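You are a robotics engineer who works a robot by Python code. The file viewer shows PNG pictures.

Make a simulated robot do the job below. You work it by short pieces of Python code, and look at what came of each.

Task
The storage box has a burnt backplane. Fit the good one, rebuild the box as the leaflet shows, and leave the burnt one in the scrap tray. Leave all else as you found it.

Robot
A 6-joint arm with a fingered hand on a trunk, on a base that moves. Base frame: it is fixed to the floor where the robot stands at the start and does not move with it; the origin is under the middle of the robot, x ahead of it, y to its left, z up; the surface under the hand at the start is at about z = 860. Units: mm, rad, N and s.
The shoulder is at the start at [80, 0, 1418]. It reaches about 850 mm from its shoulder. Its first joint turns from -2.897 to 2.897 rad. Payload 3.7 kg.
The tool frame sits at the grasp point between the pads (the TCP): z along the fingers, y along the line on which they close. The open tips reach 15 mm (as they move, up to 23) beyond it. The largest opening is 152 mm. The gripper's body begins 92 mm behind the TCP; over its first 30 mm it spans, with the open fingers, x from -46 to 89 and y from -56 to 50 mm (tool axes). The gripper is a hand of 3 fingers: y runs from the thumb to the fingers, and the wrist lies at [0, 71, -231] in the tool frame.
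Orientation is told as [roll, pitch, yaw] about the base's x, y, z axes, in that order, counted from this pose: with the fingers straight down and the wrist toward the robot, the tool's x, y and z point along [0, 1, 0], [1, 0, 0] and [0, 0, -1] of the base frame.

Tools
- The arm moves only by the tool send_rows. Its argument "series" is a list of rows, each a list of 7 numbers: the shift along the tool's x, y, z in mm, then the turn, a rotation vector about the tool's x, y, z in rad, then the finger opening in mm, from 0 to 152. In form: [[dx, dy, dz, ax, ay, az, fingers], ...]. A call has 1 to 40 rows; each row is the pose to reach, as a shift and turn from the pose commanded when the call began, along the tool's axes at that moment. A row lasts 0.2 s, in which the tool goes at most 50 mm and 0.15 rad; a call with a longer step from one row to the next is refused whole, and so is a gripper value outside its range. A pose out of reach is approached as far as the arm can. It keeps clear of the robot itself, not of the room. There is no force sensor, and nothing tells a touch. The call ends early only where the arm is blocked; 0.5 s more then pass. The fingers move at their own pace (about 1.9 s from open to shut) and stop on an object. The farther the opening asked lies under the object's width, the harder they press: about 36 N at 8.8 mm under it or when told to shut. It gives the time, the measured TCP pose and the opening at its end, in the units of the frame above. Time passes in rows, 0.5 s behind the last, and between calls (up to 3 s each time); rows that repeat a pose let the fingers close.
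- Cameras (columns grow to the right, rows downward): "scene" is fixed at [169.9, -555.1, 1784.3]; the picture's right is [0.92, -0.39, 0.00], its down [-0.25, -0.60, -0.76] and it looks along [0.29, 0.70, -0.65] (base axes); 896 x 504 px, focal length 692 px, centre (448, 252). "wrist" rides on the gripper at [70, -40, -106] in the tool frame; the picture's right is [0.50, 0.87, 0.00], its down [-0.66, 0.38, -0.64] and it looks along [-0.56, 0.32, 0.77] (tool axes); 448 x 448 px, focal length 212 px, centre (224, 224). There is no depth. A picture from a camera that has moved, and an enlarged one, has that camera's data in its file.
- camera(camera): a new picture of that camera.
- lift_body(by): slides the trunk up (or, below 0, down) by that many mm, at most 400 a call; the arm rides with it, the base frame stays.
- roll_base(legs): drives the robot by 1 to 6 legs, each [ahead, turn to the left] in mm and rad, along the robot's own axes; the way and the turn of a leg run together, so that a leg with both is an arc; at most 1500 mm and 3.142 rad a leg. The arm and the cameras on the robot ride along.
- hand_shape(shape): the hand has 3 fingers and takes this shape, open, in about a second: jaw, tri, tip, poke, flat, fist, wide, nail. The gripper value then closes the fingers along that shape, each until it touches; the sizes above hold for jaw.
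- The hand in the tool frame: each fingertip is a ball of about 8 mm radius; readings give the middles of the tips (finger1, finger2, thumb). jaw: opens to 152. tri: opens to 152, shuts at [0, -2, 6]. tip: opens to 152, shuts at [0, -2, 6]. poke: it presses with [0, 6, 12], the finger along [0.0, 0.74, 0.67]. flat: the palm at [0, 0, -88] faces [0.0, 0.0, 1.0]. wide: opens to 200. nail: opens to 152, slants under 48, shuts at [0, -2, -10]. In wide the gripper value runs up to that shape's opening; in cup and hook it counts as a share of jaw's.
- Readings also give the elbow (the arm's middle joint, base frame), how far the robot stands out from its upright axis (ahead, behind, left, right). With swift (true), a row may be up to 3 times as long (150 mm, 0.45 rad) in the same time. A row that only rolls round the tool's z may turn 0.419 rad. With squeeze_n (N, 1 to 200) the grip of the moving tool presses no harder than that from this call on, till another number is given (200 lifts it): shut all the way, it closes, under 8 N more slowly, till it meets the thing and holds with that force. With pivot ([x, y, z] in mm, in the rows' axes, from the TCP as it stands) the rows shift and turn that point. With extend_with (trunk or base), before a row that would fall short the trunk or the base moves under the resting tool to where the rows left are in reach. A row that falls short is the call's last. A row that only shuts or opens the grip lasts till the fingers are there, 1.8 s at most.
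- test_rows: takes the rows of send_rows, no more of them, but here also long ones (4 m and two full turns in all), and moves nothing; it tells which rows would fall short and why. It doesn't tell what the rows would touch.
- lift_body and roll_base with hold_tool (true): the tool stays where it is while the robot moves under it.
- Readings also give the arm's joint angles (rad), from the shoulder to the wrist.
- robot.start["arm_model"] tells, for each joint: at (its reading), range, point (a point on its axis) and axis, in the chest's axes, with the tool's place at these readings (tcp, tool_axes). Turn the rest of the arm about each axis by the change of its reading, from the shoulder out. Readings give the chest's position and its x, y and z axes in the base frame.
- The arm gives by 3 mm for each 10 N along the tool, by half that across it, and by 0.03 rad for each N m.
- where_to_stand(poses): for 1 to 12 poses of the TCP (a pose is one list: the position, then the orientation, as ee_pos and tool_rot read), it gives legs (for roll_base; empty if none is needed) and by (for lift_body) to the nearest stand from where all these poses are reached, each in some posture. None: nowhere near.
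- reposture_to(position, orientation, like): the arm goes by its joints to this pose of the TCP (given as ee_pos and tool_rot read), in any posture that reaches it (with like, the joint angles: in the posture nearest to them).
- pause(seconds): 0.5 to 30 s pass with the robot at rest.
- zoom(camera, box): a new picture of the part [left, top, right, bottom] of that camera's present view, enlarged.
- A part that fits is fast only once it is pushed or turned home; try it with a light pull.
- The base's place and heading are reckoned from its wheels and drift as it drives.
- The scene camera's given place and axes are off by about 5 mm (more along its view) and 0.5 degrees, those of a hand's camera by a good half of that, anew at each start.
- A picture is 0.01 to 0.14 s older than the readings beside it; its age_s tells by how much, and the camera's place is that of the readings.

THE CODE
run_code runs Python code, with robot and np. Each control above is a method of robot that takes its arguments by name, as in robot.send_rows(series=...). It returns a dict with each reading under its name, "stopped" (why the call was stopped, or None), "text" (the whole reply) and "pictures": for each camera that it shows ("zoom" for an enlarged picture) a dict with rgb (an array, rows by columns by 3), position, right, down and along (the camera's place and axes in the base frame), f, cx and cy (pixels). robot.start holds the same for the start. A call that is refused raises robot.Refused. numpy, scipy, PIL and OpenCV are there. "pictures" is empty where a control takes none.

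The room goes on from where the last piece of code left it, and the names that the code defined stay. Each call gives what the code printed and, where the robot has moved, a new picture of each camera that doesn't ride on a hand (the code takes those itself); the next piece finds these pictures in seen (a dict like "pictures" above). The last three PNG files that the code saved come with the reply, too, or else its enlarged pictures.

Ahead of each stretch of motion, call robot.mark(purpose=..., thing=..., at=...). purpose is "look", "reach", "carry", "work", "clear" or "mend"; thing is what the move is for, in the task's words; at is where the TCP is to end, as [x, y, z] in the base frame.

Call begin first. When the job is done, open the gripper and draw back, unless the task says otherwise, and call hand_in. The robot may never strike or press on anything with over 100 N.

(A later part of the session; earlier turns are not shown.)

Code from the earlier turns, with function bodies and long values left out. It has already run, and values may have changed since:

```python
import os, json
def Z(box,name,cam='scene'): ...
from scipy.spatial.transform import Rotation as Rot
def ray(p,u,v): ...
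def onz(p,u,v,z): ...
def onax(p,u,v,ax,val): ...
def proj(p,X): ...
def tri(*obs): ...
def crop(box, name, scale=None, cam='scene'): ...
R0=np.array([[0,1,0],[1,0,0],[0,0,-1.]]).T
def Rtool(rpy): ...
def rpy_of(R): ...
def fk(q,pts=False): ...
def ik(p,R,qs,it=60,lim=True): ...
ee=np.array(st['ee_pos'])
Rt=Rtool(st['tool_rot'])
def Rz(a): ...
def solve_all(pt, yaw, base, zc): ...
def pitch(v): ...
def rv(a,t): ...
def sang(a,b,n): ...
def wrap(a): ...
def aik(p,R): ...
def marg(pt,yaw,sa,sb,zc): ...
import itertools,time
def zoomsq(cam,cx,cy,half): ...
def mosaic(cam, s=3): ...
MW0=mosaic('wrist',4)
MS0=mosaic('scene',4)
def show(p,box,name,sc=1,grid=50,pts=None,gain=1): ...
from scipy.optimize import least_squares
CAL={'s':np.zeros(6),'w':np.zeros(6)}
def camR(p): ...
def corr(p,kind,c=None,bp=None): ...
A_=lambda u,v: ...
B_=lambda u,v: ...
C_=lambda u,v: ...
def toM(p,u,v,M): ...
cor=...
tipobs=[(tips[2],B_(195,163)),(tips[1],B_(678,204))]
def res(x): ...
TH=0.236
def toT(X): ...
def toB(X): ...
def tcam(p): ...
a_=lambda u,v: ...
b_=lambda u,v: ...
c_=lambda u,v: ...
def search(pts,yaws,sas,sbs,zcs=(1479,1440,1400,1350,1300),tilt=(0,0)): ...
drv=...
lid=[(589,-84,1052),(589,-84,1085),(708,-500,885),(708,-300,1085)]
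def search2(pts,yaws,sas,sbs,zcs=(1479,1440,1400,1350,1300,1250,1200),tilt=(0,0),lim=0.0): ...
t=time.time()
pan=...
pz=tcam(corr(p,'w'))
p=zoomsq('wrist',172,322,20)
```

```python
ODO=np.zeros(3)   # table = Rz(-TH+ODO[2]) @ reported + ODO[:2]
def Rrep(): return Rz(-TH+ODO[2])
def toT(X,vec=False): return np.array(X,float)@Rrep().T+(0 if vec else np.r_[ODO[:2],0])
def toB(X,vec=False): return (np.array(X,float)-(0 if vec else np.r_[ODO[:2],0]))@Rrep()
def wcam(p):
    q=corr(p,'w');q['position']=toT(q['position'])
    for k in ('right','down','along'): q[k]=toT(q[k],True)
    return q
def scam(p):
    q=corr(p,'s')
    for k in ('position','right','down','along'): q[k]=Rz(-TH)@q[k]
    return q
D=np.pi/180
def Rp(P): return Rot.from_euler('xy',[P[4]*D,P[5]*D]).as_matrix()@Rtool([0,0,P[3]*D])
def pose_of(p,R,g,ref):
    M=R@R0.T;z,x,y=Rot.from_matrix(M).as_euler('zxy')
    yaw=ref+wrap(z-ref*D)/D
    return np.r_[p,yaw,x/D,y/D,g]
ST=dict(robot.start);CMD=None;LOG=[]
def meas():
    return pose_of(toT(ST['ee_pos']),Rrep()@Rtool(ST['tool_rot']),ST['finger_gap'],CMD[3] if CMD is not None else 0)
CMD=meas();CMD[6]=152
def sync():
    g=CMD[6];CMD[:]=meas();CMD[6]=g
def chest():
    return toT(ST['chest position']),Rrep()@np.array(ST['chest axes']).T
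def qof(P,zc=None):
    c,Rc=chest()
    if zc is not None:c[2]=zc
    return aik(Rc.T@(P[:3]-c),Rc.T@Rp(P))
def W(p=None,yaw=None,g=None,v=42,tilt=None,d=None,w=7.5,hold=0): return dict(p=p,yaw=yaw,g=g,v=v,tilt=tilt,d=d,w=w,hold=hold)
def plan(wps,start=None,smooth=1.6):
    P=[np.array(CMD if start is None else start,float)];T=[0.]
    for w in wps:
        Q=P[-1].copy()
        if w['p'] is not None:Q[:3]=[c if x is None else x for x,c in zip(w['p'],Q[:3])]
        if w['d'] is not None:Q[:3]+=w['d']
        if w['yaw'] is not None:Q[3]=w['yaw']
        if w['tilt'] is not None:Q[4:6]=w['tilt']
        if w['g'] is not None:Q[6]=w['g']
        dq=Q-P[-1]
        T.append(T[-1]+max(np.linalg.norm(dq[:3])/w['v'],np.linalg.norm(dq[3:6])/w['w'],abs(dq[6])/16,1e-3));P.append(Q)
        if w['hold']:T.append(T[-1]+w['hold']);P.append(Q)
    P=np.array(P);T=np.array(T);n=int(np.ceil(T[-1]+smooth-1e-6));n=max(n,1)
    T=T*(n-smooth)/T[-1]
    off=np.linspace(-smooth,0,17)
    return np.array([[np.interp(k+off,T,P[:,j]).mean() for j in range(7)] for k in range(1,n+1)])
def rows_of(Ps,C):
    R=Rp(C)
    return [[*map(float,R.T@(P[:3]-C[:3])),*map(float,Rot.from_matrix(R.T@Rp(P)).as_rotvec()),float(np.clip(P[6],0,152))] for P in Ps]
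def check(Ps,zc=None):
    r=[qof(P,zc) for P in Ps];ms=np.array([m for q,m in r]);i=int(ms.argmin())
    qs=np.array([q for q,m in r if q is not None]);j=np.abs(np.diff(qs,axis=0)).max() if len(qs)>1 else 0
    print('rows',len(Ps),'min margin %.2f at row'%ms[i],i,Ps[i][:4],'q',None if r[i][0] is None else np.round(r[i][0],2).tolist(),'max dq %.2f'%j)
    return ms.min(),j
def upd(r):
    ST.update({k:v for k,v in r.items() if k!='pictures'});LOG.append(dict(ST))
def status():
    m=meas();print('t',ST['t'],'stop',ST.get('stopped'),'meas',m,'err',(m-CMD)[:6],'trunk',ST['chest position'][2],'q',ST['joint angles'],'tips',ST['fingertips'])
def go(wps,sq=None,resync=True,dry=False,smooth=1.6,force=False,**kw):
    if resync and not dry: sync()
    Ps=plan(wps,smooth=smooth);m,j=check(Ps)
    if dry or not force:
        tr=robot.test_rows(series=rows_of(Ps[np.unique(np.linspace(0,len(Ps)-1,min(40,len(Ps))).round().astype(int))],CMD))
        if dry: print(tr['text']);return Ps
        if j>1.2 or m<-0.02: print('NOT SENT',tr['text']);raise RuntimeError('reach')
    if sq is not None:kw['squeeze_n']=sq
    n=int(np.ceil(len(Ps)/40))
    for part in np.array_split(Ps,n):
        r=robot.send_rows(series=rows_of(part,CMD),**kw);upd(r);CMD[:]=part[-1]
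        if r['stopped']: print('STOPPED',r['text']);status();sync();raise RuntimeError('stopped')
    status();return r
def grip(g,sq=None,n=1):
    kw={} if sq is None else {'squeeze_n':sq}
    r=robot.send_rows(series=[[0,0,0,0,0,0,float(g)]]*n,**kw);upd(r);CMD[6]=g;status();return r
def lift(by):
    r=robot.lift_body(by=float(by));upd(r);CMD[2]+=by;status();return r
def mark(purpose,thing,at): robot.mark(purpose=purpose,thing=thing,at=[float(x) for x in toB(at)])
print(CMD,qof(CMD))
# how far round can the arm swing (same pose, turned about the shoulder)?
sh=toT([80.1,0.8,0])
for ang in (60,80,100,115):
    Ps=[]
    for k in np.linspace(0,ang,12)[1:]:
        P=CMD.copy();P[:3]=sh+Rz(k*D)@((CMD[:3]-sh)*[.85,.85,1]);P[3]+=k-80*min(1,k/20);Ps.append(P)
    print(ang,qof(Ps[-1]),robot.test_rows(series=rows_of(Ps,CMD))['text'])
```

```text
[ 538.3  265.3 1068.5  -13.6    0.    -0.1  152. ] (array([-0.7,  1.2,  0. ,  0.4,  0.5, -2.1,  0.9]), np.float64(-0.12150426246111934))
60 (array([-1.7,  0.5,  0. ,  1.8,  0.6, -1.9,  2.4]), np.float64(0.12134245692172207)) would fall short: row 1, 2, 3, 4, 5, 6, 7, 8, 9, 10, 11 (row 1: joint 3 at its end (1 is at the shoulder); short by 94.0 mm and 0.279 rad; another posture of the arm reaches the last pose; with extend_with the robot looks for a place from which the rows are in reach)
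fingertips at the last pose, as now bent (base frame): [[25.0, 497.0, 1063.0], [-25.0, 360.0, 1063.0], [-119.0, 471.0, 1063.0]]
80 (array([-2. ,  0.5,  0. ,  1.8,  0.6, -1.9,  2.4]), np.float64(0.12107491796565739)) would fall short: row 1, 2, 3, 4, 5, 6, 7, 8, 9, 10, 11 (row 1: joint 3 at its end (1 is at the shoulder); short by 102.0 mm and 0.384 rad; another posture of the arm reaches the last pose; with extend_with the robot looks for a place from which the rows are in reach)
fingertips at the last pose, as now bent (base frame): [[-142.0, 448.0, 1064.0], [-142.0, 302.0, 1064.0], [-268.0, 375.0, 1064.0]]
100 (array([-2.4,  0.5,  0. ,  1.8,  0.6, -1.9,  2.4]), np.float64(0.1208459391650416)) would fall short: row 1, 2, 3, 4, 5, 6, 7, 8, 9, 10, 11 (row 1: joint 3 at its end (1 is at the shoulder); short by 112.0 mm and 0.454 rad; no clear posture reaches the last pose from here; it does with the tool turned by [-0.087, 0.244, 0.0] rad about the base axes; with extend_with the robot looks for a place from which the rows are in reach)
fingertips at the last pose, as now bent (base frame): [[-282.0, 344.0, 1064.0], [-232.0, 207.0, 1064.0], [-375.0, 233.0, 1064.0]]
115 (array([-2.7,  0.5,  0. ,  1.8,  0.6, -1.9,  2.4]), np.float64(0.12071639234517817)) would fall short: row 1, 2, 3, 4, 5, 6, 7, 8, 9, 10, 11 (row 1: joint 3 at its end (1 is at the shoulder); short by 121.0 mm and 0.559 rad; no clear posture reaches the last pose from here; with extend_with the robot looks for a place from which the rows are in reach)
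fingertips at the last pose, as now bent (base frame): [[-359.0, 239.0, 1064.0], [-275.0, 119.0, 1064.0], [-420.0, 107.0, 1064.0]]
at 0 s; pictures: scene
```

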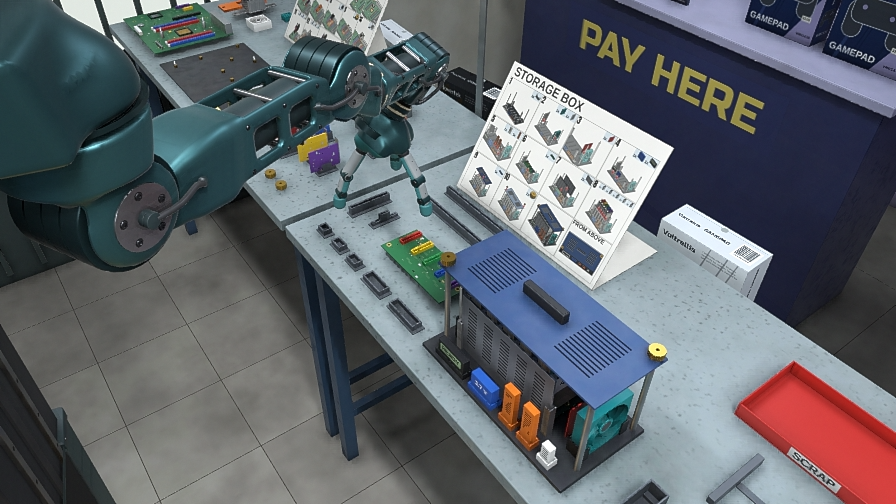

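```python
def yawrange(pt,sa,sb,zc,mm=0.04):
    out=[]
    for y in range(-270,91,5):
        q,m=aik(np.array(pt,float)-[sa-80,sb,zc],Rtool([0,0,y*D]))
        if m>mm and q[6]>0: out.append(y)
    return (out[0],out[-1]) if out else None
for sa,sb in [(200,-330),(225,-365),(180,-350),(190,-380)]:
  for zc in (1479,1440,1400):
    print(sa,sb,zc,[yawrange(pt,sa,sb,zc) for pt in [(530,77,1045),(530,77,1085),(647,-245,1045),(647,-245,1085),(589,-84,1085),(708,-500,885),(560,-630,866),(490,-630,866)]])
def drive_sim(legs,s):
    x,y,h=s
    for d,t in legs:
        c=d*np.sinc(t/2/np.pi);x+=c*np.cos(h+t/2);y+=c*np.sin(h+t/2);h+=t
    return np.array([x,y,h])
def base_now():
    x,y,h=ST['robot x, y, heading'];return np.r_[toT([x,y,0])[:2],h-TH+ODO[2]]
def shoulder_of(s): return s[:2]+80*np.array([np.cos(s[2]),np.sin(s[2])])
print(base_now(),chest())
for legs in ([[60,-0.85],[275,0]],):
    s=drive_sim(legs,base_now());print(s[:2],s[2]/D,shoulder_of(s))
```

```text
200 -330 1479 [(-115, -5), (-115, -30), (-155, -80), (-155, -95), (-135, -70), (-190, -165), (-210, -140), (-215, -100)]
200 -330 1440 [(-115, -30), (-115, -45), (-155, -95), (-155, -105), (-135, -80), (-190, -135), (-210, -115), (-215, -85)]
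200 -330 1400 [(-115, -45), (-115, -55), (-155, -105), (-150, -120), (-130, -95), (-190, -120), (-210, -85), (-215, -115)]
225 -365 1479 [(-115, -15), (-110, -20), (-150, -80), (-150, -90), (-130, -65), (-185, -130), (-210, -100), (-215, -70)]
225 -365 1440 [(-110, -15), (-110, -35), (-150, -90), (-150, -105), (-125, -75), (-185, -105), (-210, -55), (-215, -110)]
225 -365 1400 [(-110, -35), (-110, -45), (-150, -105), (-145, -120), (-125, -90), (-185, -85), (-210, -105), (-215, -125)]
180 -350 1479 [(-120, -35), (-115, -20), (-155, -75), (-155, -85), (-135, -65), (-190, -185), (-210, -140), (-215, -95)]
180 -350 1440 [(-115, -20), (-115, -30), (-155, -85), (-155, -95), (-130, -75), (-185, -145), (-205, -115), (-210, -80)]
180 -350 1400 [(-115, -30), (-115, -40), (-155, -95), (-150, -110), (-130, -85), (-185, -125), (-205, -90), (-210, -110)]
190 -380 1479 [(-115, -45), (-115, -35), (-150, -70), (-150, -80), (-130, -55), (-185, -155), (-205, -115), (-210, -40)]
190 -380 1440 [(-115, -35), (-115, -25), (-150, -80), (-150, -95), (-130, -65), (-185, -130), (-205, -85), (-210, -100)]
190 -380 1400 [(-115, -25), (-115, -20), (-150, -95), (-145, -105), (-130, -80), (-185, -110), (-205, -90), (-210, -115)]
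[ 0.4  3.8 -0.2] (array([   0.4,    0.9, 1418.1]), array([[ 1. ,  0.2,  0. ],
       [-0.2,  1. ,  0. ],
       [ 0. , -0. ,  1. ]]))
[ 173.7 -275.8] -62.39510388974664 [ 210.7 -346.6]
at 0 s; pictures: none, as the robot has not moved
```

```python
mark('reach','thumb nut on the lid',[700,-490,1123])
lift(55)
def roll(legs,**kw):
    r=robot.roll_base(legs=[[float(a),float(b)] for a,b in legs],**kw);upd(r);sync();status();s=base_now();print('base',s[:2],s[2]/D,'shoulder',shoulder_of(s));return r
r=roll([[60,-0.85],[275,0]])
PIC={}
def snap(name,s=3,cam='wrist'):
    m=mosaic(cam,s) if s>1 else robot.camera(camera=cam)['pictures'][cam]
    m['st']=dict(ST);m['odo']=ODO.copy();PIC[name]=m;return m
m=snap('L0',4);show(m,[0,0,1792,1792],'a',sc=0.7,grid=100)
os.remove('b.png')
```

```text
t 1.3 stop None meas [ 538.2  265.4 1123.5  -13.6    0.    -0.1  152.1] err [-0.1  0.1  0.   0.   0.   0. ] trunk 1471.7 q [-0.703, 1.361, 0.0, 0.03, 0.459, -1.925, 0.745] tips [[73.1, 42.0, 6.2], [-72.5, 42.4, 5.9], [0.6, -83.8, 5.3]]
t 5.5 stop None meas [ 738.9 -497.4 1125.2  -61.    -0.2    0.   152.1] err [0. 0. 0. 0. 0. 0.] trunk 1472.3 q [-0.703, 1.365, 0.0, 0.023, 0.459, -1.922, 0.744] tips [[73.1, 42.0, 6.2], [-72.5, 42.4, 5.9], [0.6, -83.8, 5.3]]
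base [ 180.9 -282.5] -61.13459674045883 shoulder [ 219.5 -352.6]
at 6 s; pictures: scene, a.png
```

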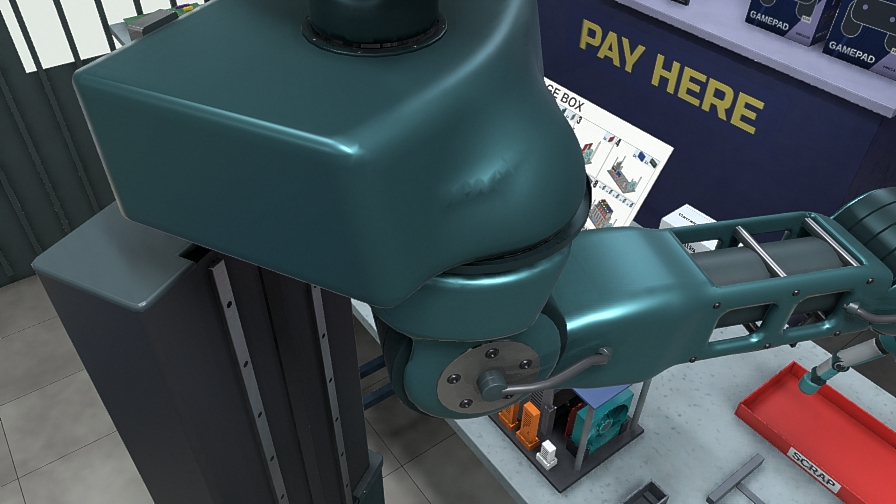

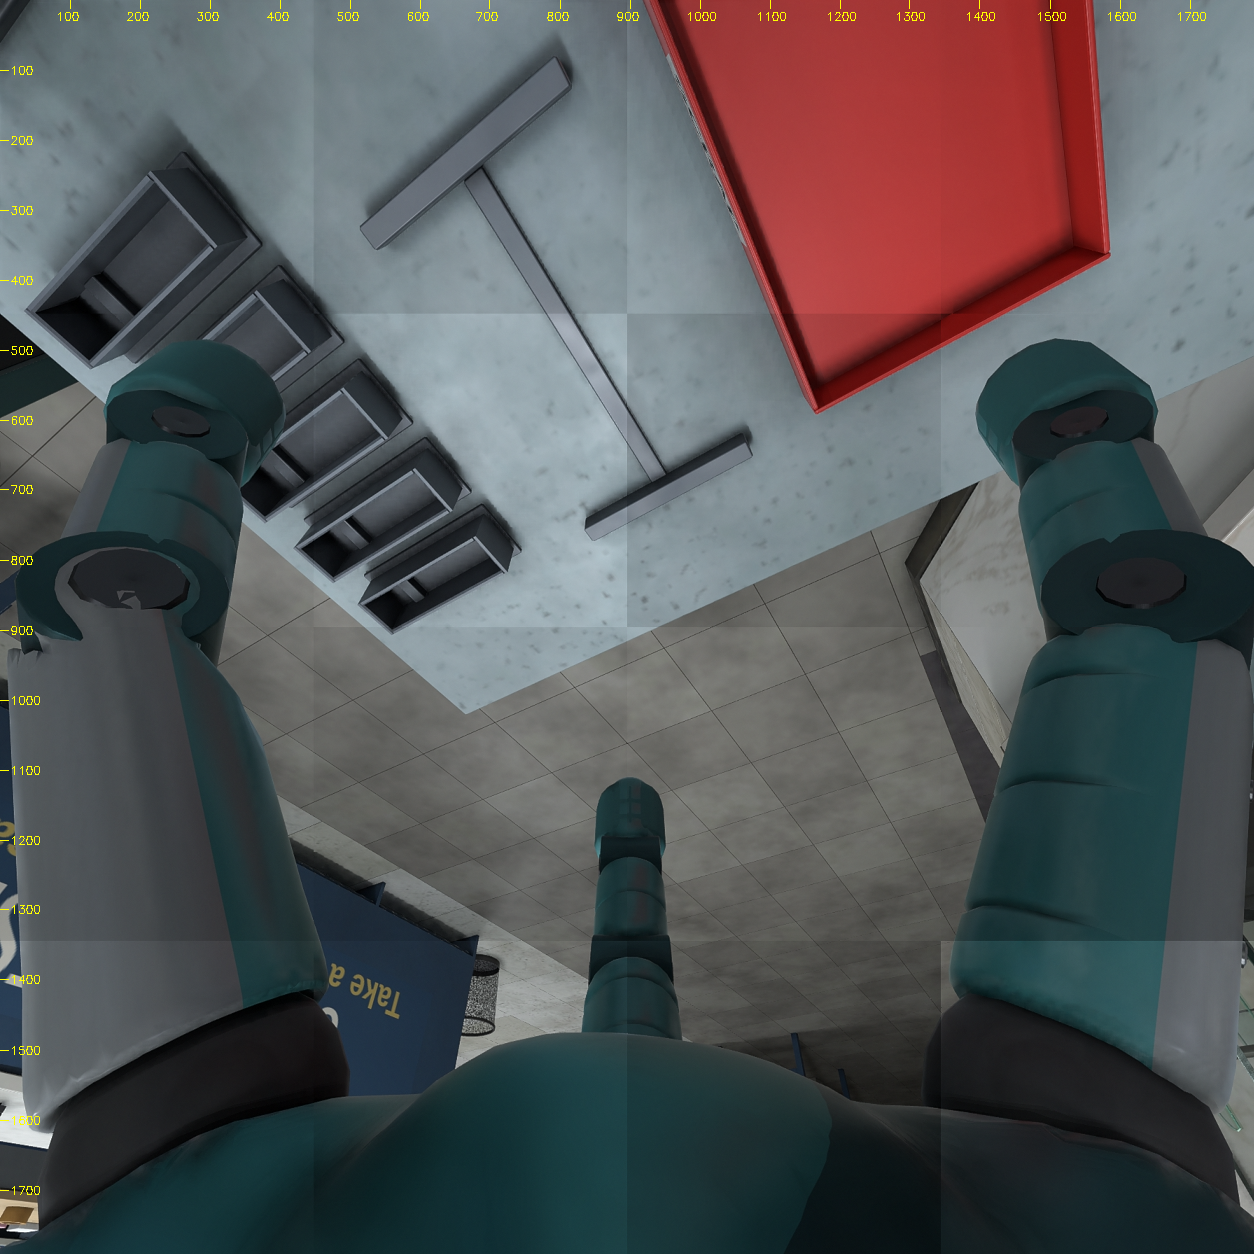

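```python
c=wcam(PIC['L0']);k=1/0.7
f=lambda u,v,z:onz(c,u*k,v*k,z)
print('H',[f(*q,872) for q in [(360,228),(556,57),(571,86),(377,250),(585,525),(748,440),(752,455),(593,541)]])
print('dh1',[f(*q,895) for q in [(26,312),(151,173),(215,250),(91,367)]])
print('dh5',[f(*q,895) for q in [(359,604),(476,537),(508,571),(392,633)]])
print('tray',[f(*q,888) for q in [(816,413),(1110,256)]],'table',f(466,714,860))
def jsim(qa,qb,n=12):
    cc,Rc=chest()
    for s in np.linspace(0,1,n):
        p,R=fk(np.array(qa)*(1-s)+np.array(qb)*s);p=cc+Rc@p;R=Rc@R
        tp=np.array([[73,42,14],[-73,42,14],[0,-84,14]])@R.T+p
        print(p,'tilt %.0f'%(np.arccos(-R[2,2])/D),'low %.0f'%tp[:,2].min())
P=np.array([647,-245,1108,-146,0,0,152.]);q,mm=qof(P);print(q,mm);jsim(ST['joint angles'],q)
```

```text
H [array([ 648., -391.,  872.]), array([ 767.4, -391. ,  872. ]), array([ 767.7, -402. ,  872. ]), array([ 648.3, -402. ,  872. ]), array([ 650.4, -589.1,  872. ]), array([ 769.4, -591.3,  872. ]), array([ 767.6, -601.5,  872. ]), array([ 648.1, -602.5,  872. ])]
dh1 [array([ 485.6, -331.5,  895. ]), array([ 592.7, -331.1,  895. ]), array([ 591., -364.,  895.]), array([ 487. , -363.2,  895. ])]
dh5 [array([ 487.6, -549.3,  895. ]), array([ 593.8, -549.7,  895. ]), array([ 594.9, -581.3,  895. ]), array([ 487.8, -580.7,  895. ])]
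tray [array([ 809.5, -589.3,  888. ]), array([ 958.7, -589.6,  888. ])] table [ 443.5 -702.4  860. ]
[-1.2  0.4  0.   2.   0.3 -1.7  2.9] 0.1498294701355558
code21:13: RuntimeWarning: invalid value encountered in arccos
  print(p,'tilt %.0f'%(np.arccos(-R[2,2])/D),'low %.0f'%tp[:,2].min())
[ 738.  -497.1 1125.6] tilt nan low 1111
[ 753.1 -492.1 1113.8] tilt 6 low 1092
[ 763.6 -482.  1105.2] tilt 11 low 1076
[ 769.2 -467.1 1099.1] tilt 15 low 1064
[ 769.5 -447.8 1094.9] tilt 18 low 1056
[ 764.8 -424.6 1092.1] tilt 20 low 1051
[ 755.1 -398.3 1090.5] tilt 20 low 1049
[ 740.9 -369.5 1090.1] tilt 18 low 1051
[ 722.6 -339.  1091.1] tilt 15 low 1056
[ 700.6 -307.5 1093.9] tilt 12 low 1065
[ 675.3 -275.9 1099.3] tilt 6 low 1077
[ 647. -245. 1108.] tilt nan low 1094
at 6 s; pictures: none, as the robot has not moved
```

```python
ODO[:]=[-0.5,5.3,0];sync()
def repo(P):
    P=np.array(P,float);q,mm=qof(P);print('q',q,mm)
    R=Rrep().T@Rp(P)
    r=robot.reposture_to(position=[float(x) for x in toB(P[:3])],orientation=[float(x) for x in rpy_of(R)],like=[float(x) for x in q])
    upd(r);CMD[:6]=P[:6];status();return r
mark('reach','thumb nut on the lid (right)',[647,-245,1058])
r=repo([647,-245,1128,-144,0,0,152])
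m=snap('nB0',4);show(m,[0,0,1792,1792],'a',sc=0.7,grid=100,pts=proj(wcam(m),[[647,-245.1,1056.4],[658.3,-257.8,1041.6],[516.4,-257.4,1041.6]]))
```

```text
q [-1.2  0.5  0.   2.   0.3 -1.8  2.8] 0.16691774172265106
t 9.3 stop None meas [ 646.4 -245.6 1127.2 -144.3    0.1   -0.5  152.1] err [-0.6 -0.6 -0.8 -0.3  0.1 -0.5] trunk 1472.7 q [-1.229, 0.447, 0.0, 2.002, 0.297, -1.789, 2.843] tips [[73.1, 42.0, 6.2], [-72.5, 42.4, 5.9], [0.6, -83.8, 5.3]]
at 9 s; pictures: scene, a.png
```

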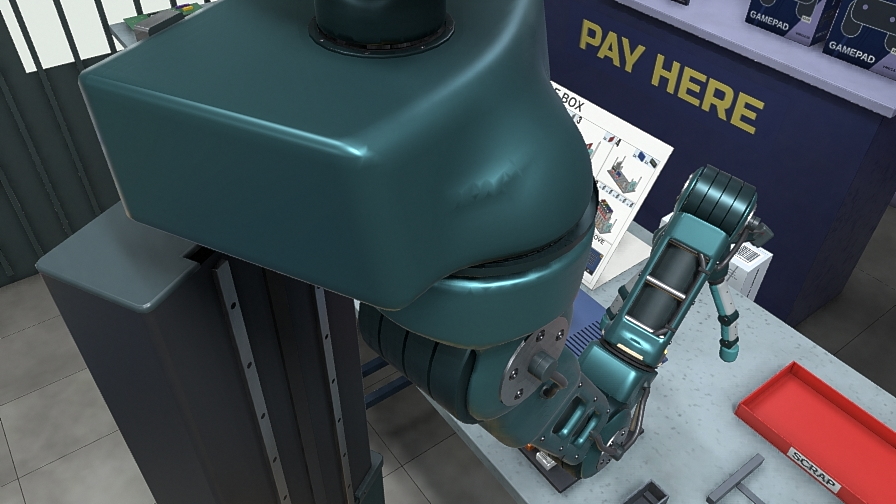

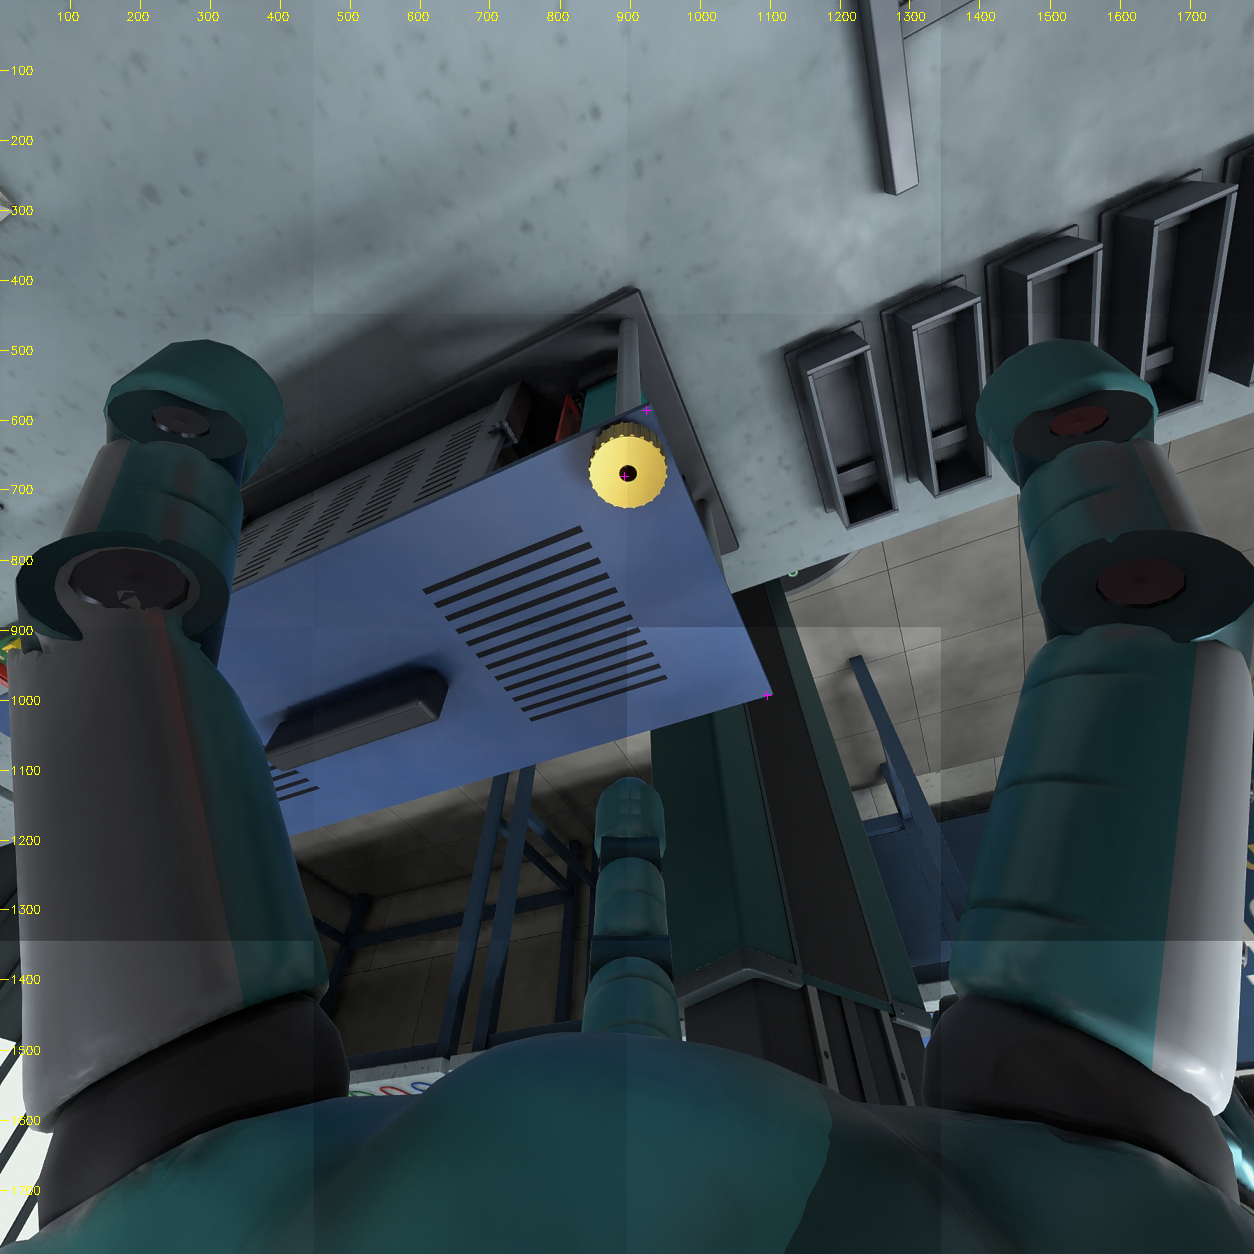

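```python
PIC['S0']=MS0;PIC['W0']=MW0
STAND={'W0':0,'L0':1,'nB0':1};ODOS={0:np.zeros(3),1:ODO.copy()};CUR=1
OBS=[]
def ob(pic,k,**pts):
    for n,(u,v) in pts.items(): OBS.append((pic,n,u*k,v*k))
names=['b_nl','b_fl','b_nr','b_h1','b_h2','b_c1','b_c2','b_c3','h_1','h_2','h_3','h_4','h_5','h_6','h_7','h_8','h_9','n_A','l_NL','l_FL','l_s1','l_s2','l_NR','t_FL']
for n,(g,a,b) in zip(names,cor): OBS.append(('W0',n,*a));OBS.append(('S0',n,*b))
OBS=[o for o in OBS if not(o[1]=='l_NR' and o[0]=='S0')]
ob('S0',1,n_B=a_(1358,698),l_FR=a_(1416,749),l_NR=b_(951,413),l_r1=a_(780,679),l_r2=a_(978,856),l_r3=a_(1013,538),l_r4=a_(1213,703),H_nl=c_(398,702),H_fl=c_(640,496),H_fr=c_(670,520),H_nr=c_(427,727),d_1fl=c_(127,617),d_1fr=c_(213,701))
ob('nB0',1/.7,n_B=(628,473),l_FR=(651,404),l_NR=(773,694),l_r4=(581,528),l_r3=(424,592),l_r2=(666,677),l_r1=(530,719),H_nl=(896,195),H_nr=(918,184),d_1fl=(806,371),d_1fr=(871,344),d_1nl=(847,529),d_1nr=(898,511))
ob('L0',1/.7,H_nl=(360,228),H_fl=(556,57),H_fr=(571,86),H_nr=(377,250),d_1nl=(26,312),d_1fl=(151,173),d_1fr=(215,250),d_1nr=(91,367))
PTS={}
def wcam2(p,c,odo):
    q=corr(p,'w',c);R=Rz(-TH+odo[2]);q['position']=R@q['position']+np.r_[odo[:2],0]
    for k in ('right','down','along'): q[k]=R@q[k]
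    return q
def scam2(p,c):
    q=corr(p,'s',c)
    for k in ('position','right','down','along'): q[k]=Rz(-TH)@q[k]
    return q
def cam(n): return scam2(PIC[n],CAL['s']) if n[0]=='S' else wcam2(PIC[n],CAL['w']+NUI.get(n,0),ODOS[STAND[n]])
NUI={}
tips0=np.array(robot.start['fingertips'])@Rt.T+ee
def BA(verbose=True):
    global NUI
    pn=sorted(set(o[1] for o in OBS));pics=sorted(set(o[0] for o in OBS));wp=[p for p in pics if p[0]!='S'];sts=[s for s in ODOS if s>0]
    for n in pn:
        if n not in PTS: PTS[n]=tri(*[(cam(o[0]),o[2],o[3]) for o in OBS if o[1]==n])[0]
    x0=np.r_[CAL['s'],CAL['w'],np.ravel([ODOS[s] for s in sts]),np.zeros(6*len(wp)),np.ravel([PTS[n] for n in pn])]
    i1=12+3*len(sts);i2=i1+6*len(wp)
    by={p:(np.array([pn.index(o[1]) for o in OBS if o[0]==p]),np.array([o[2:4] for o in OBS if o[0]==p])) for p in pics}
    gs={}
    for i,n in enumerate(pn):
        if n.split('_')[0]!='x': gs.setdefault(n.split('_')[0],[]).append(i)
    def res(x,det=False):
        od={0:np.zeros(3),**dict(zip(sts,x[12:i1].reshape(-1,3)))};nu=dict(zip(wp,x[i1:i2].reshape(-1,6)));X=x[i2:].reshape(-1,3)
        r=[x[:3]/[5,5,8],x[3:6]/0.009,x[6:9]/3,x[9:12]/0.005,(x[i1:i2].reshape(-1,6)/[.3,.3,.3,.001,.001,.001]).ravel()];dd={}
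        for p in pics:
            c=scam2(PIC[p],x[:6]) if p[0]=='S' else wcam2(PIC[p],x[6:12]+nu[p],od[STAND[p]])
            e=proj(c,X[by[p][0]])-by[p][1];r.append(e.ravel()/1.2);dd[p]=e
        for g,ii in gs.items(): r.append((X[ii,2]-X[ii,2].mean())/0.15)
        r.append([(X[gs['h'],2].mean()-862.5)/2])
        s=corr(MS0,'s',x[:6])
        for Xt,b in tipobs: r.append((proj(s,Xt)-b)/[1.5,4])
        t=proj(corr(MW0,'w',x[6:12]),tips0);r.append([((t[0,0]+t[2,0])/2-900)/2.5,(t[1,0]-900)/2.5,(t[0,1]-t[2,1])/4])
        return dd if det else np.concatenate(r)
    sol=least_squares(res,x0,x_scale='jac',loss='soft_l1',f_scale=2);x=sol.x
    CAL['s']=x[:6].copy();CAL['w']=x[6:12].copy()
    for s,o in zip(sts,x[12:i1].reshape(-1,3)):ODOS[s]=o.copy()
    NUI=dict(zip(wp,x[i1:i2].reshape(-1,6).copy()))
    for n,X in zip(pn,x[i2:].reshape(-1,3)):PTS[n]=X.copy()
    old=meas();ODO[:]=ODOS[CUR];CMD[:4]+=(meas()-old)[:4]
    sd=np.sqrt(np.diag(np.linalg.pinv(sol.jac.T@sol.jac)))
    print('s',x[:3],x[3:6]*1e3,'w',x[6:9],x[9:12]*1e3,'sd',sd[6:9],sd[9:12]*1e3,'odo',{s:(ODOS[s]*[1,1,1000]).round(1).tolist() for s in sts})
    print('z',{g:round(float(np.mean([PTS[pn[i]][2] for i in ii])),1) for g,ii in gs.items()})
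    for p,e in res(x,True).items():
        n=np.linalg.norm(e,axis=1);print(p,'rms %.1f'%np.sqrt((n**2).mean()),[(pn[i],round(float(a),1)) for i,a in zip(by[p][0],n) if a>3.5],end='; ')
    print()
BA()
for n in ['n_A','n_B','l_NL','l_FL','l_FR','l_NR','H_nl','H_fr','d_1fl','d_1nr']: print(n,PTS[n])
```

```text
s [-5.6  1.7  6.8] [-5.  13.4 -7.7] w [-0.  -2.6  2.7] [ 1.7 -0.9  1.1] sd [0.4 1.3 1.2] [1.4 2.2 1.5] odo {1: [0.4, 5.4, -3.9]}
z {'H': 875.9, 'b': 881.3, 'd': 895.3, 'h': 864.9, 'l': 1043.0, 'n': 1057.6, 't': 891.2}
L0 rms 1.2 []; S0 rms 1.0 []; W0 rms 0.6 []; nB0 rms 1.2 []; 
n_A [ 529.1   74.7 1057.6]
n_B [ 646.8 -247.5 1057.6]
l_NL [ 517.7   87.8 1042.9]
l_FL [ 659.6   86.1 1042.9]
l_FR [ 658.5 -260.7 1042.9]
l_NR [ 515.6 -259.9 1042.9]
H_nl [ 646.6 -389.6  875.9]
H_fr [ 765.3 -401.2  875.9]
d_1fl [ 590.9 -328.6  895.3]
d_1nr [ 484.2 -360.1  895.3]
at 9 s; pictures: none, as the robot has not moved
```

```python
nB=PTS['n_B'].copy()
r=go([W([nB[0],nB[1],1076],yaw=-146,g=44,v=20,hold=1)])
m=snap('nB1',3);c=wcam(m)
show(m,[0,0,1344,1344],'a',sc=0.9,grid=100,pts=proj(c,[PTS['n_B'],PTS['l_FR'],PTS['l_NR']]))
```

```text
rows 10 min margin 0.16 at row 0 [ 646.3 -248.  1124.9 -144.6] q [-1.23, 0.44, 0.0, 2.0, 0.3, -1.77, 2.84] max dq 0.02
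t 11.8 stop None meas [ 648.1 -247.4 1075.8 -145.5   -0.1    0.    44.6] err [ 1.2  0.1 -0.2  0.5 -0.2  0.5] trunk 1472.7 q [-1.232, 0.358, 0.0, 1.916, 0.278, -1.621, 2.806] tips [[22.9, 13.0, 5.0], [-23.7, 13.1, 4.8], [-0.3, -31.3, 4.9]]
at 12 s; pictures: scene, a.png
```

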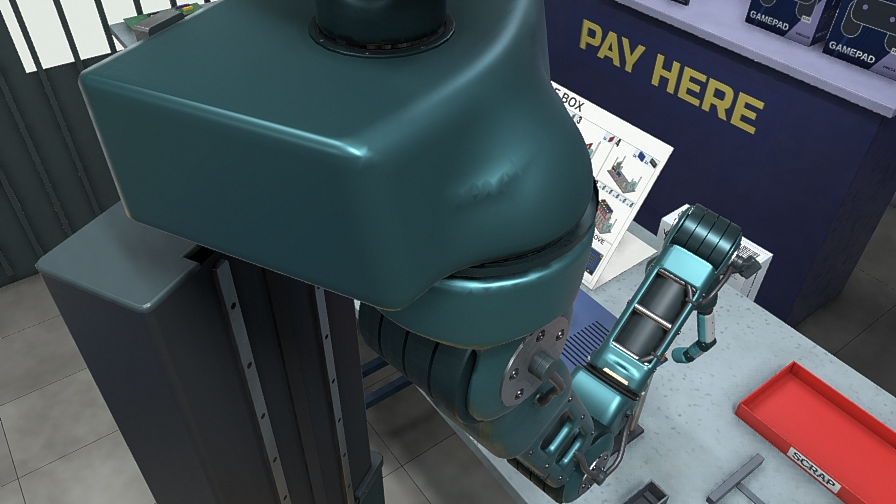

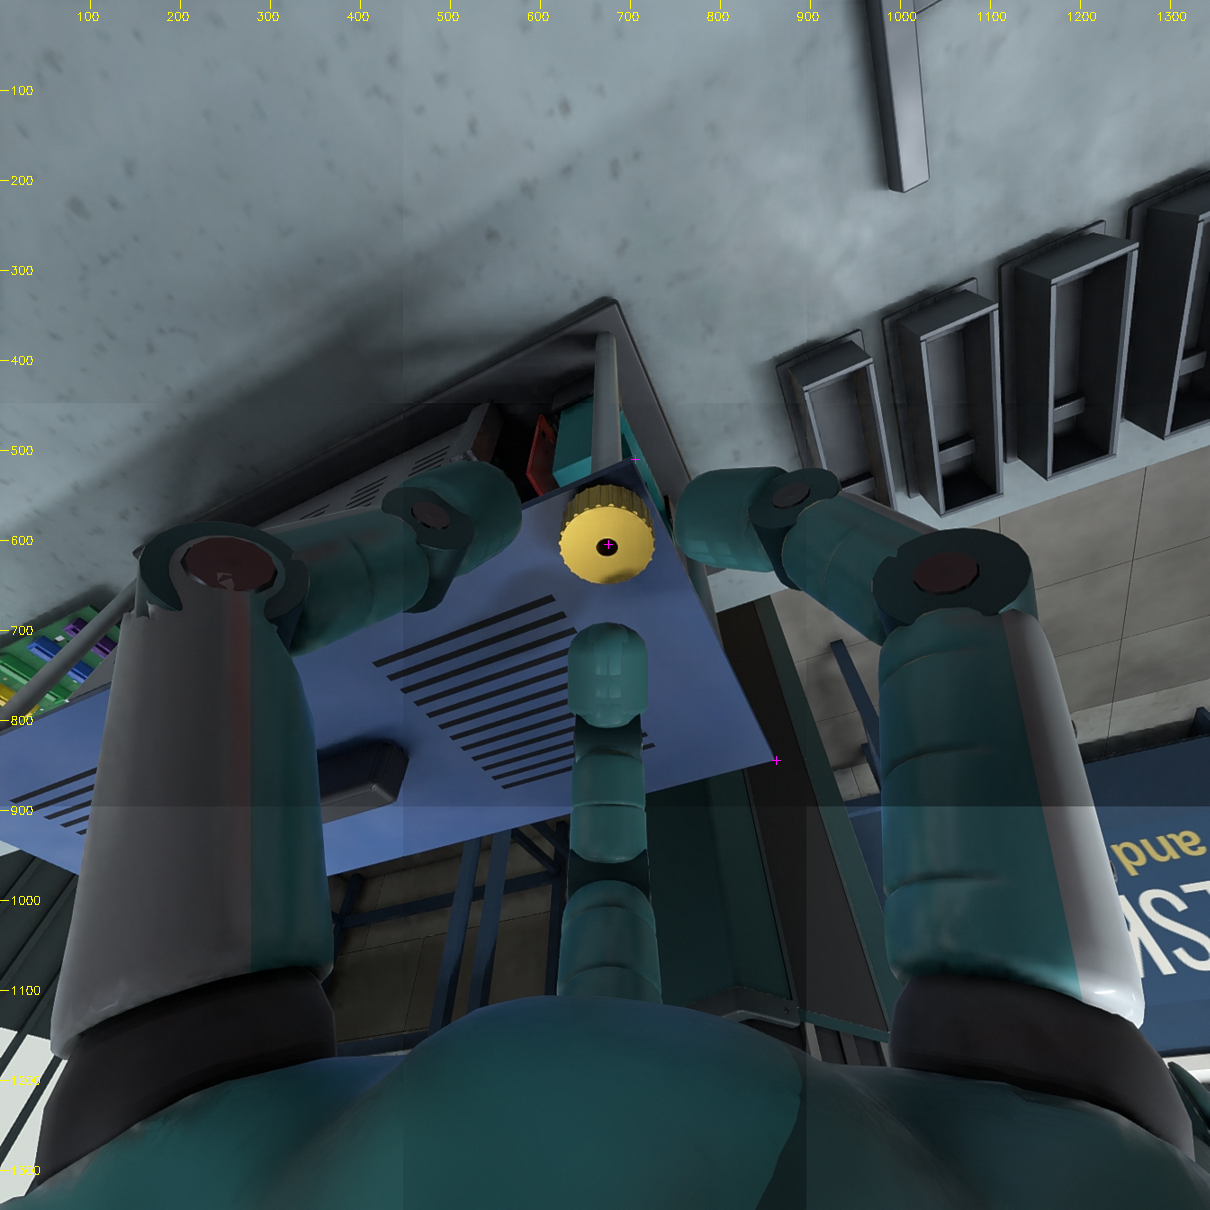

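```python
import re
r=robot.test_rows(series=[[0,0,0,0,0,0,44]]);print(r)
def get_cmd():
    rng=np.random.default_rng(1);data=[]
    for d,a in [((0,0,0),(0,0,0)),((1500,0,0),(0,0,3.1)),((0,1500,0),(3.1,0,0)),((0,0,-1500),(0,3.1,0)),((-1500,0,0),(0,0,0)),((0,-1500,0),(0,0,3.1))]:
        d=np.array(d)+rng.uniform(-1,1,3)
        r=robot.test_rows(series=[[*map(float,d),*map(float,a),float(CMD[6])]])
        tp=np.array(json.loads(re.search(r'\[\[.*\]\]',r['text'].split('fingertips')[-1]).group(0)))
        data.append((d,Rot.from_rotvec(a).as_matrix(),tp))
    p0=np.array(ST['ee_pos']);Rm=Rtool(ST['tool_rot']);t0=np.array(ST['fingertips'])
    def res(x):
        R=Rm@Rot.from_rotvec(x[3:6]).as_matrix();t=t0+x[6:].reshape(3,3)
        return np.concatenate([((t@A.T+d)@R.T+p0+x[:3]-tp).ravel() for d,A,tp in data]+[x[6:]*0.3])
    s=least_squares(res,np.zeros(15));x=s.x
    return pose_of(toT(p0+x[:3]),Rrep()@Rm@Rot.from_rotvec(x[3:6]).as_matrix(),CMD[6],CMD[3]),np.abs(s.fun).max(),x[6:].reshape(3,3)+t0
t=time.time();print(get_cmd(),CMD,meas(),time.time()-t)
```

```text
{'stopped': None, 'text': 'every row is in reach\nfingertips at the last pose, as now bent (base frame): [[697.0, -117.0, 1072.0], [662.0, -86.0, 1072.0], [709.0, -69.0, 1072.0]]', 'every row is in reach': '', 'fingertips at the last pose, as now bent (base frame)': [[697.0, -117.0, 1072.0], [662.0, -86.0, 1072.0], [709.0, -69.0, 1072.0]], 'pictures': {}}
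Traceback (most recent call last):
  File "code25", line 17, in <module>
    t=time.time();print(get_cmd(),CMD,meas(),time.time()-t)
                        ~~~~~~~^^
  File "code25", line 8, in get_cmd
    r=robot.test_rows(series=[[*map(float,d),*map(float,a),float(CMD[6])]])
Refused: 1500.8972988942744 is not a number from -1500 to 1500
at 12 s; pictures: scene
```

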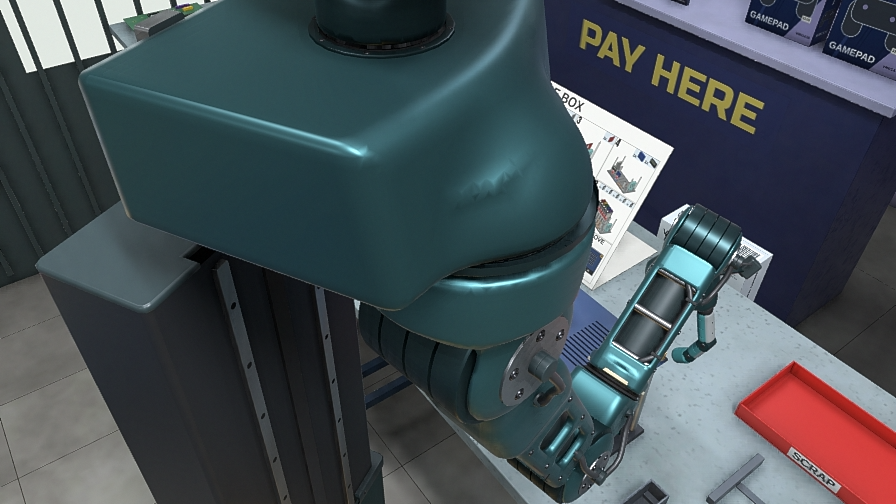

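```python
def get_cmd():
    rng=np.random.default_rng(1);data=[]
    for d,a in [((0,0,0),(0,0,0)),((700,0,0),(0,0,3.1)),((0,700,0),(3.1,0,0)),((0,0,-700),(0,3.1,0)),((-700,0,0),(0,0,0)),((0,-700,0),(0,0,3.1))]:
        d=np.array(d)+rng.uniform(-1,1,3)
        r=robot.test_rows(series=[[*map(float,d),*map(float,a),float(CMD[6])]])
        tp=np.array(r['fingertips at the last pose, as now bent (base frame)'])
        data.append((d,Rot.from_rotvec(a).as_matrix(),tp))
    p0=np.array(ST['ee_pos']);Rm=Rtool(ST['tool_rot']);t0=np.array(ST['fingertips'])
    def res(x):
        R=Rm@Rot.from_rotvec(x[3:6]).as_matrix();t=t0+x[6:].reshape(3,3)
        return np.concatenate([((t@A.T+d)@R.T+p0+x[:3]-tp).ravel() for d,A,tp in data]+[x[6:]*0.3])
    s=least_squares(res,np.zeros(15));x=s.x
    return pose_of(toT(p0+x[:3]),Rrep()@Rm@Rot.from_rotvec(x[3:6]).as_matrix(),CMD[6],CMD[3]),np.abs(s.fun).max()
np.set_printoptions(precision=2)
t=time.time();print(get_cmd(),CMD,meas(),time.time()-t)
```

```text
(array([ 647.04, -247.08, 1076.79, -145.67,    0.  ,   -0.02,   44.  ]), np.float64(0.5618326585815367)) [ 646.82 -247.52 1076.   -146.      0.13   -0.47   44.  ] [ 648.06 -247.39 1075.8  -145.47   -0.08    0.01   44.6 ] 1.8706936836242676
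at 12 s; pictures: scene
```

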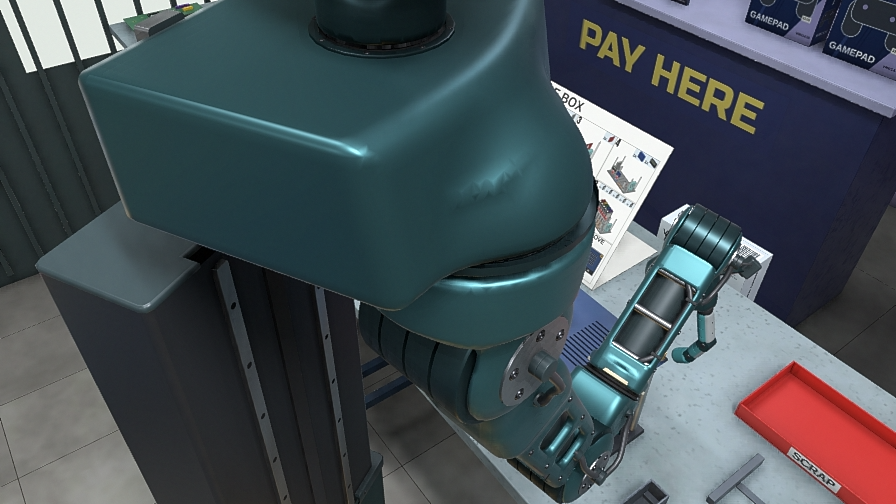

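```python
def sync(): CMD[:]=get_cmd()[0]
sync()
_go=go
def go(wps,**kw):
    kw.setdefault('resync',False);return _go(wps,**kw)
STAND['nB1']=1
ob('nB1',1/.9,n_B=(607,547),l_FR=(636,460),l_NR=(777,761),l_r4=(553,597),l_r3=(373,665),l_r2=(655,745),l_r1=(503,787),H_nl=(904,192),H_nr=(929,179),d_1fl=(803,388),d_1fr=(873,360))
BA();nB=PTS['n_B'].copy();print(nB,PTS['l_FR'])
def ydir(yaw): return np.array([np.cos(yaw*D),np.sin(yaw*D),0])
p=nB+2.3*ydir(-146)+[-0.5,0,1.6]
r=go([W(p,yaw=-146,tilt=(0,0),g=36,v=8,hold=0.5)])
r=grip(0,sq=20)
m=snap('nB2',3);c=wcam(m)
show(m,[400,400,950,900],'a',sc=2,grid=100,pts=proj(c,[PTS['n_B'],PTS['l_FR'],PTS['l_NR']]))
```

```text
s [-4.69  2.51  6.08] [-4.33 12.69 -8.1 ] w [-0.09 -2.74  2.4 ] [ 1.66 -0.64  0.83] sd [0.4  1.27 1.12] [1.38 2.09 1.41] odo {1: [0.6, 4.7, -3.6]}
z {'H': 875.9, 'b': 881.3, 'd': 895.3, 'h': 864.8, 'l': 1043.0, 'n': 1057.6, 't': 891.2}
L0 rms 1.2 []; S0 rms 1.1 []; W0 rms 0.6 []; nB0 rms 1.3 []; nB1 rms 1.0 []; 
[ 647.06 -247.76 1057.64] [ 658.89 -261.26 1042.92]
rows 5 min margin 0.19 at row 0 [ 646.98 -247.75 1074.75 -145.69] q [-1.23, 0.35, 0.0, 1.91, 0.28, -1.61, 2.81] max dq 0.02
t 13.2 stop None meas [ 644.05 -249.32 1060.4  -145.97   -0.13   -0.02   36.2 ] err [-0.6  -0.28  1.16  0.03 -0.13 -0.02] trunk 1472.7 q [-1.234, 0.321, 0.0, 1.899, 0.271, -1.569, 2.8] tips [[22.0, 13.2, 6.2], [-22.9, 12.8, 6.6], [0.2, -27.2, 6.6]]
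t 14.6 stop None meas [ 644.1  -249.54 1058.4  -145.97   -0.13   -0.02   20.4 ] err [-0.56 -0.49 -0.84  0.03 -0.13 -0.02] trunk 1472.6 q [-1.232, 0.321, 0.0, 1.899, 0.272, -1.567, 2.8] tips [[13.9, 8.3, 5.1], [-14.5, 8.0, 5.9], [-0.2, -20.1, 6.4]]
at 15 s; pictures: scene, a.png
```

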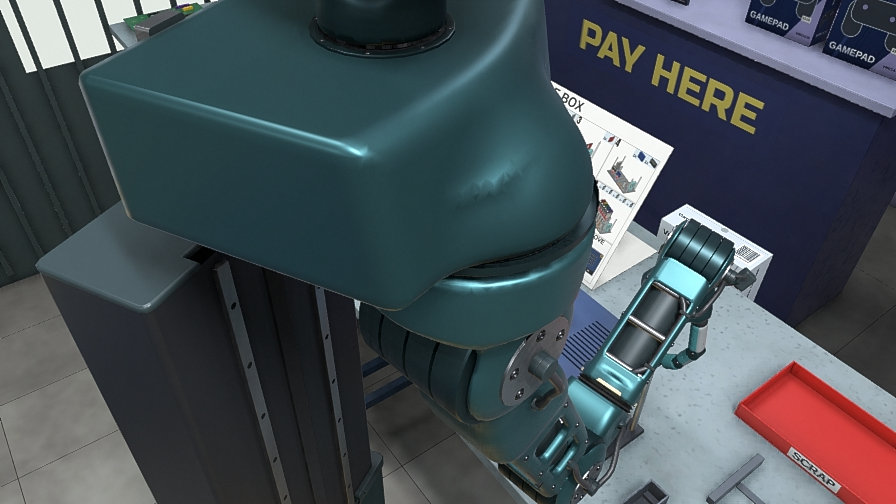

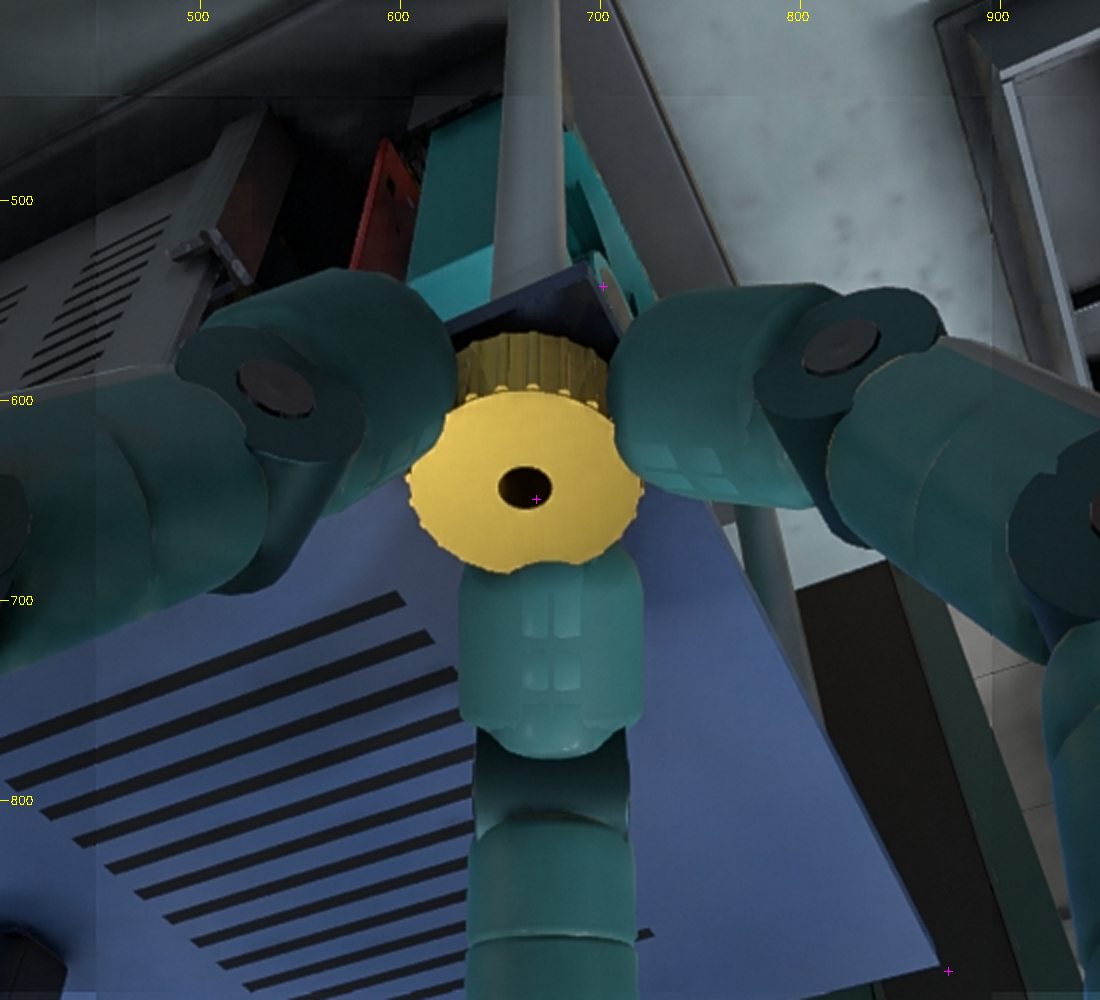

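```python
def fkB(s):
    p,R=fk(np.array(s['joint angles']));Rc=np.array(s['chest axes']).T
    return np.array(s['chest position'])+Rc@p,Rc@R
for s in [robot.start]+LOG:
    p,R=fkB(s);print(s['t'],np.array(s['ee_pos'])-p,Rot.from_matrix(Rtool(s['tool_rot'])@R.T).as_rotvec()*1000,s['chest position'],s['chest axes'][2],s['robot x, y, heading'])
for n in ['W0','L0','nB0','nB1','nB2']:
    p=PIC[n];s=p.get('st',robot.start);R=Rtool(s['tool_rot']);print(n,R.T@(p['position']-np.array(s['ee_pos'])),NUI.get(n))
print(robot.camera(camera='wrist').keys())
```

```text
0.0 [0.38 0.65 0.45] [ 3.18 -2.84 -1.69] [0.2, 1.0, 1418.1] [0.0, 0.0001, 1.0] [-0.5, 3.8, -0.003]
1.3 [0.02 2.16 0.48] [ 1.95 -2.49 -1.47] [0.4, -0.7, 1471.7] [0.0003, 0.0003, 1.0] [-0.5, 3.8, -0.003]
5.5 [ 0.92 -0.1  -0.41] [-1.47  0.63  1.17] [239.9, -228.2, 1472.3] [-0.0017, 0.002, 1.0] [241.9, -232.4, -0.831]
9.3 [ 0.29 -0.52 -1.75] [ 2.74 -1.53 -0.96] [242.1, -231.4, 1472.7] [0.0001, 0.0002, 1.0] [242.0, -232.5, -0.831]
11.8 [ 0.78  0.21 -1.65] [-0.49  3.1  -1.31] [242.1, -231.5, 1472.7] [0.0001, 0.0001, 1.0] [242.0, -232.5, -0.831]
13.2 [ 1.07 -0.61  0.8 ] [-0.12  0.2  -1.54] [242.1, -231.5, 1472.7] [0.0001, 0.0001, 1.0] [242.0, -232.5, -0.831]
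14.6 [ 0.42 -0.45 -1.24] [-1.94  1.46  0.28] [242.2, -231.5, 1472.6] [0.0002, 0.0001, 1.0] [242.0, -232.5, -0.831]
W0 [  68.87  -39.76 -105.77] [ 0.01  0.08 -0.14 -0.   -0.   -0.  ]
L0 [  68.93  -40.6  -105.82] [ 0.07 -0.05 -0.03  0.    0.    0.  ]
nB0 [  70.92  -42.13 -107.85] [ 0.02  0.03  0.32 -0.   -0.    0.  ]
nB1 [  69.5   -40.47 -107.57] [ 0.02 -0.09 -0.1   0.    0.   -0.  ]
nB2 [  70.39  -42.81 -106.9 ] None
dict_keys(['stopped', 'text', 'taken', 'pictures'])
at 15 s; pictures: none, as the robot has not moved
```

```python
for n in ['W0','L0','nB0','nB1','nB2']:
    p=PIC[n];s=p.get('st',robot.start);x,R=fkB(s);Rc=R.T@camR(p)
    if n=='W0':Rc0=Rc
    print(n,R.T@(p['position']-x),Rot.from_matrix(Rc@Rc0.T).as_rotvec()*1000)
for i in range(3):
    r=robot.camera(camera='wrist');p=r['pictures']['wrist'];print(p['position'],p['right']*1000,r['text'],r['taken'])
```

```text
W0 [  69.24  -39.57 -106.33] [ 0.  0. -0.]
L0 [  69.64  -40.05 -105.28] [ 1.77 -1.56  0.59]
nB0 [  71.57  -41.51 -106.19] [ 2.12 -1.91 -0.93]
nB1 [  70.21  -41.31 -105.69] [ 0.85 -0.93 -0.16]
nB2 [  70.96  -43.04 -105.57] [ 0.75 -1.11 -1.43]
[ 766.3 -109.7 1165.4] [-211.8 -977.3    1. ] taken 
[ 766.3 -109.7 1165.4] [-211.8 -977.3    1. ] taken 
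[ 766.3 -109.7 1165.4] [-211.8 -977.3    1. ] taken
at 15 s; pictures: none, as the robot has not moved
```

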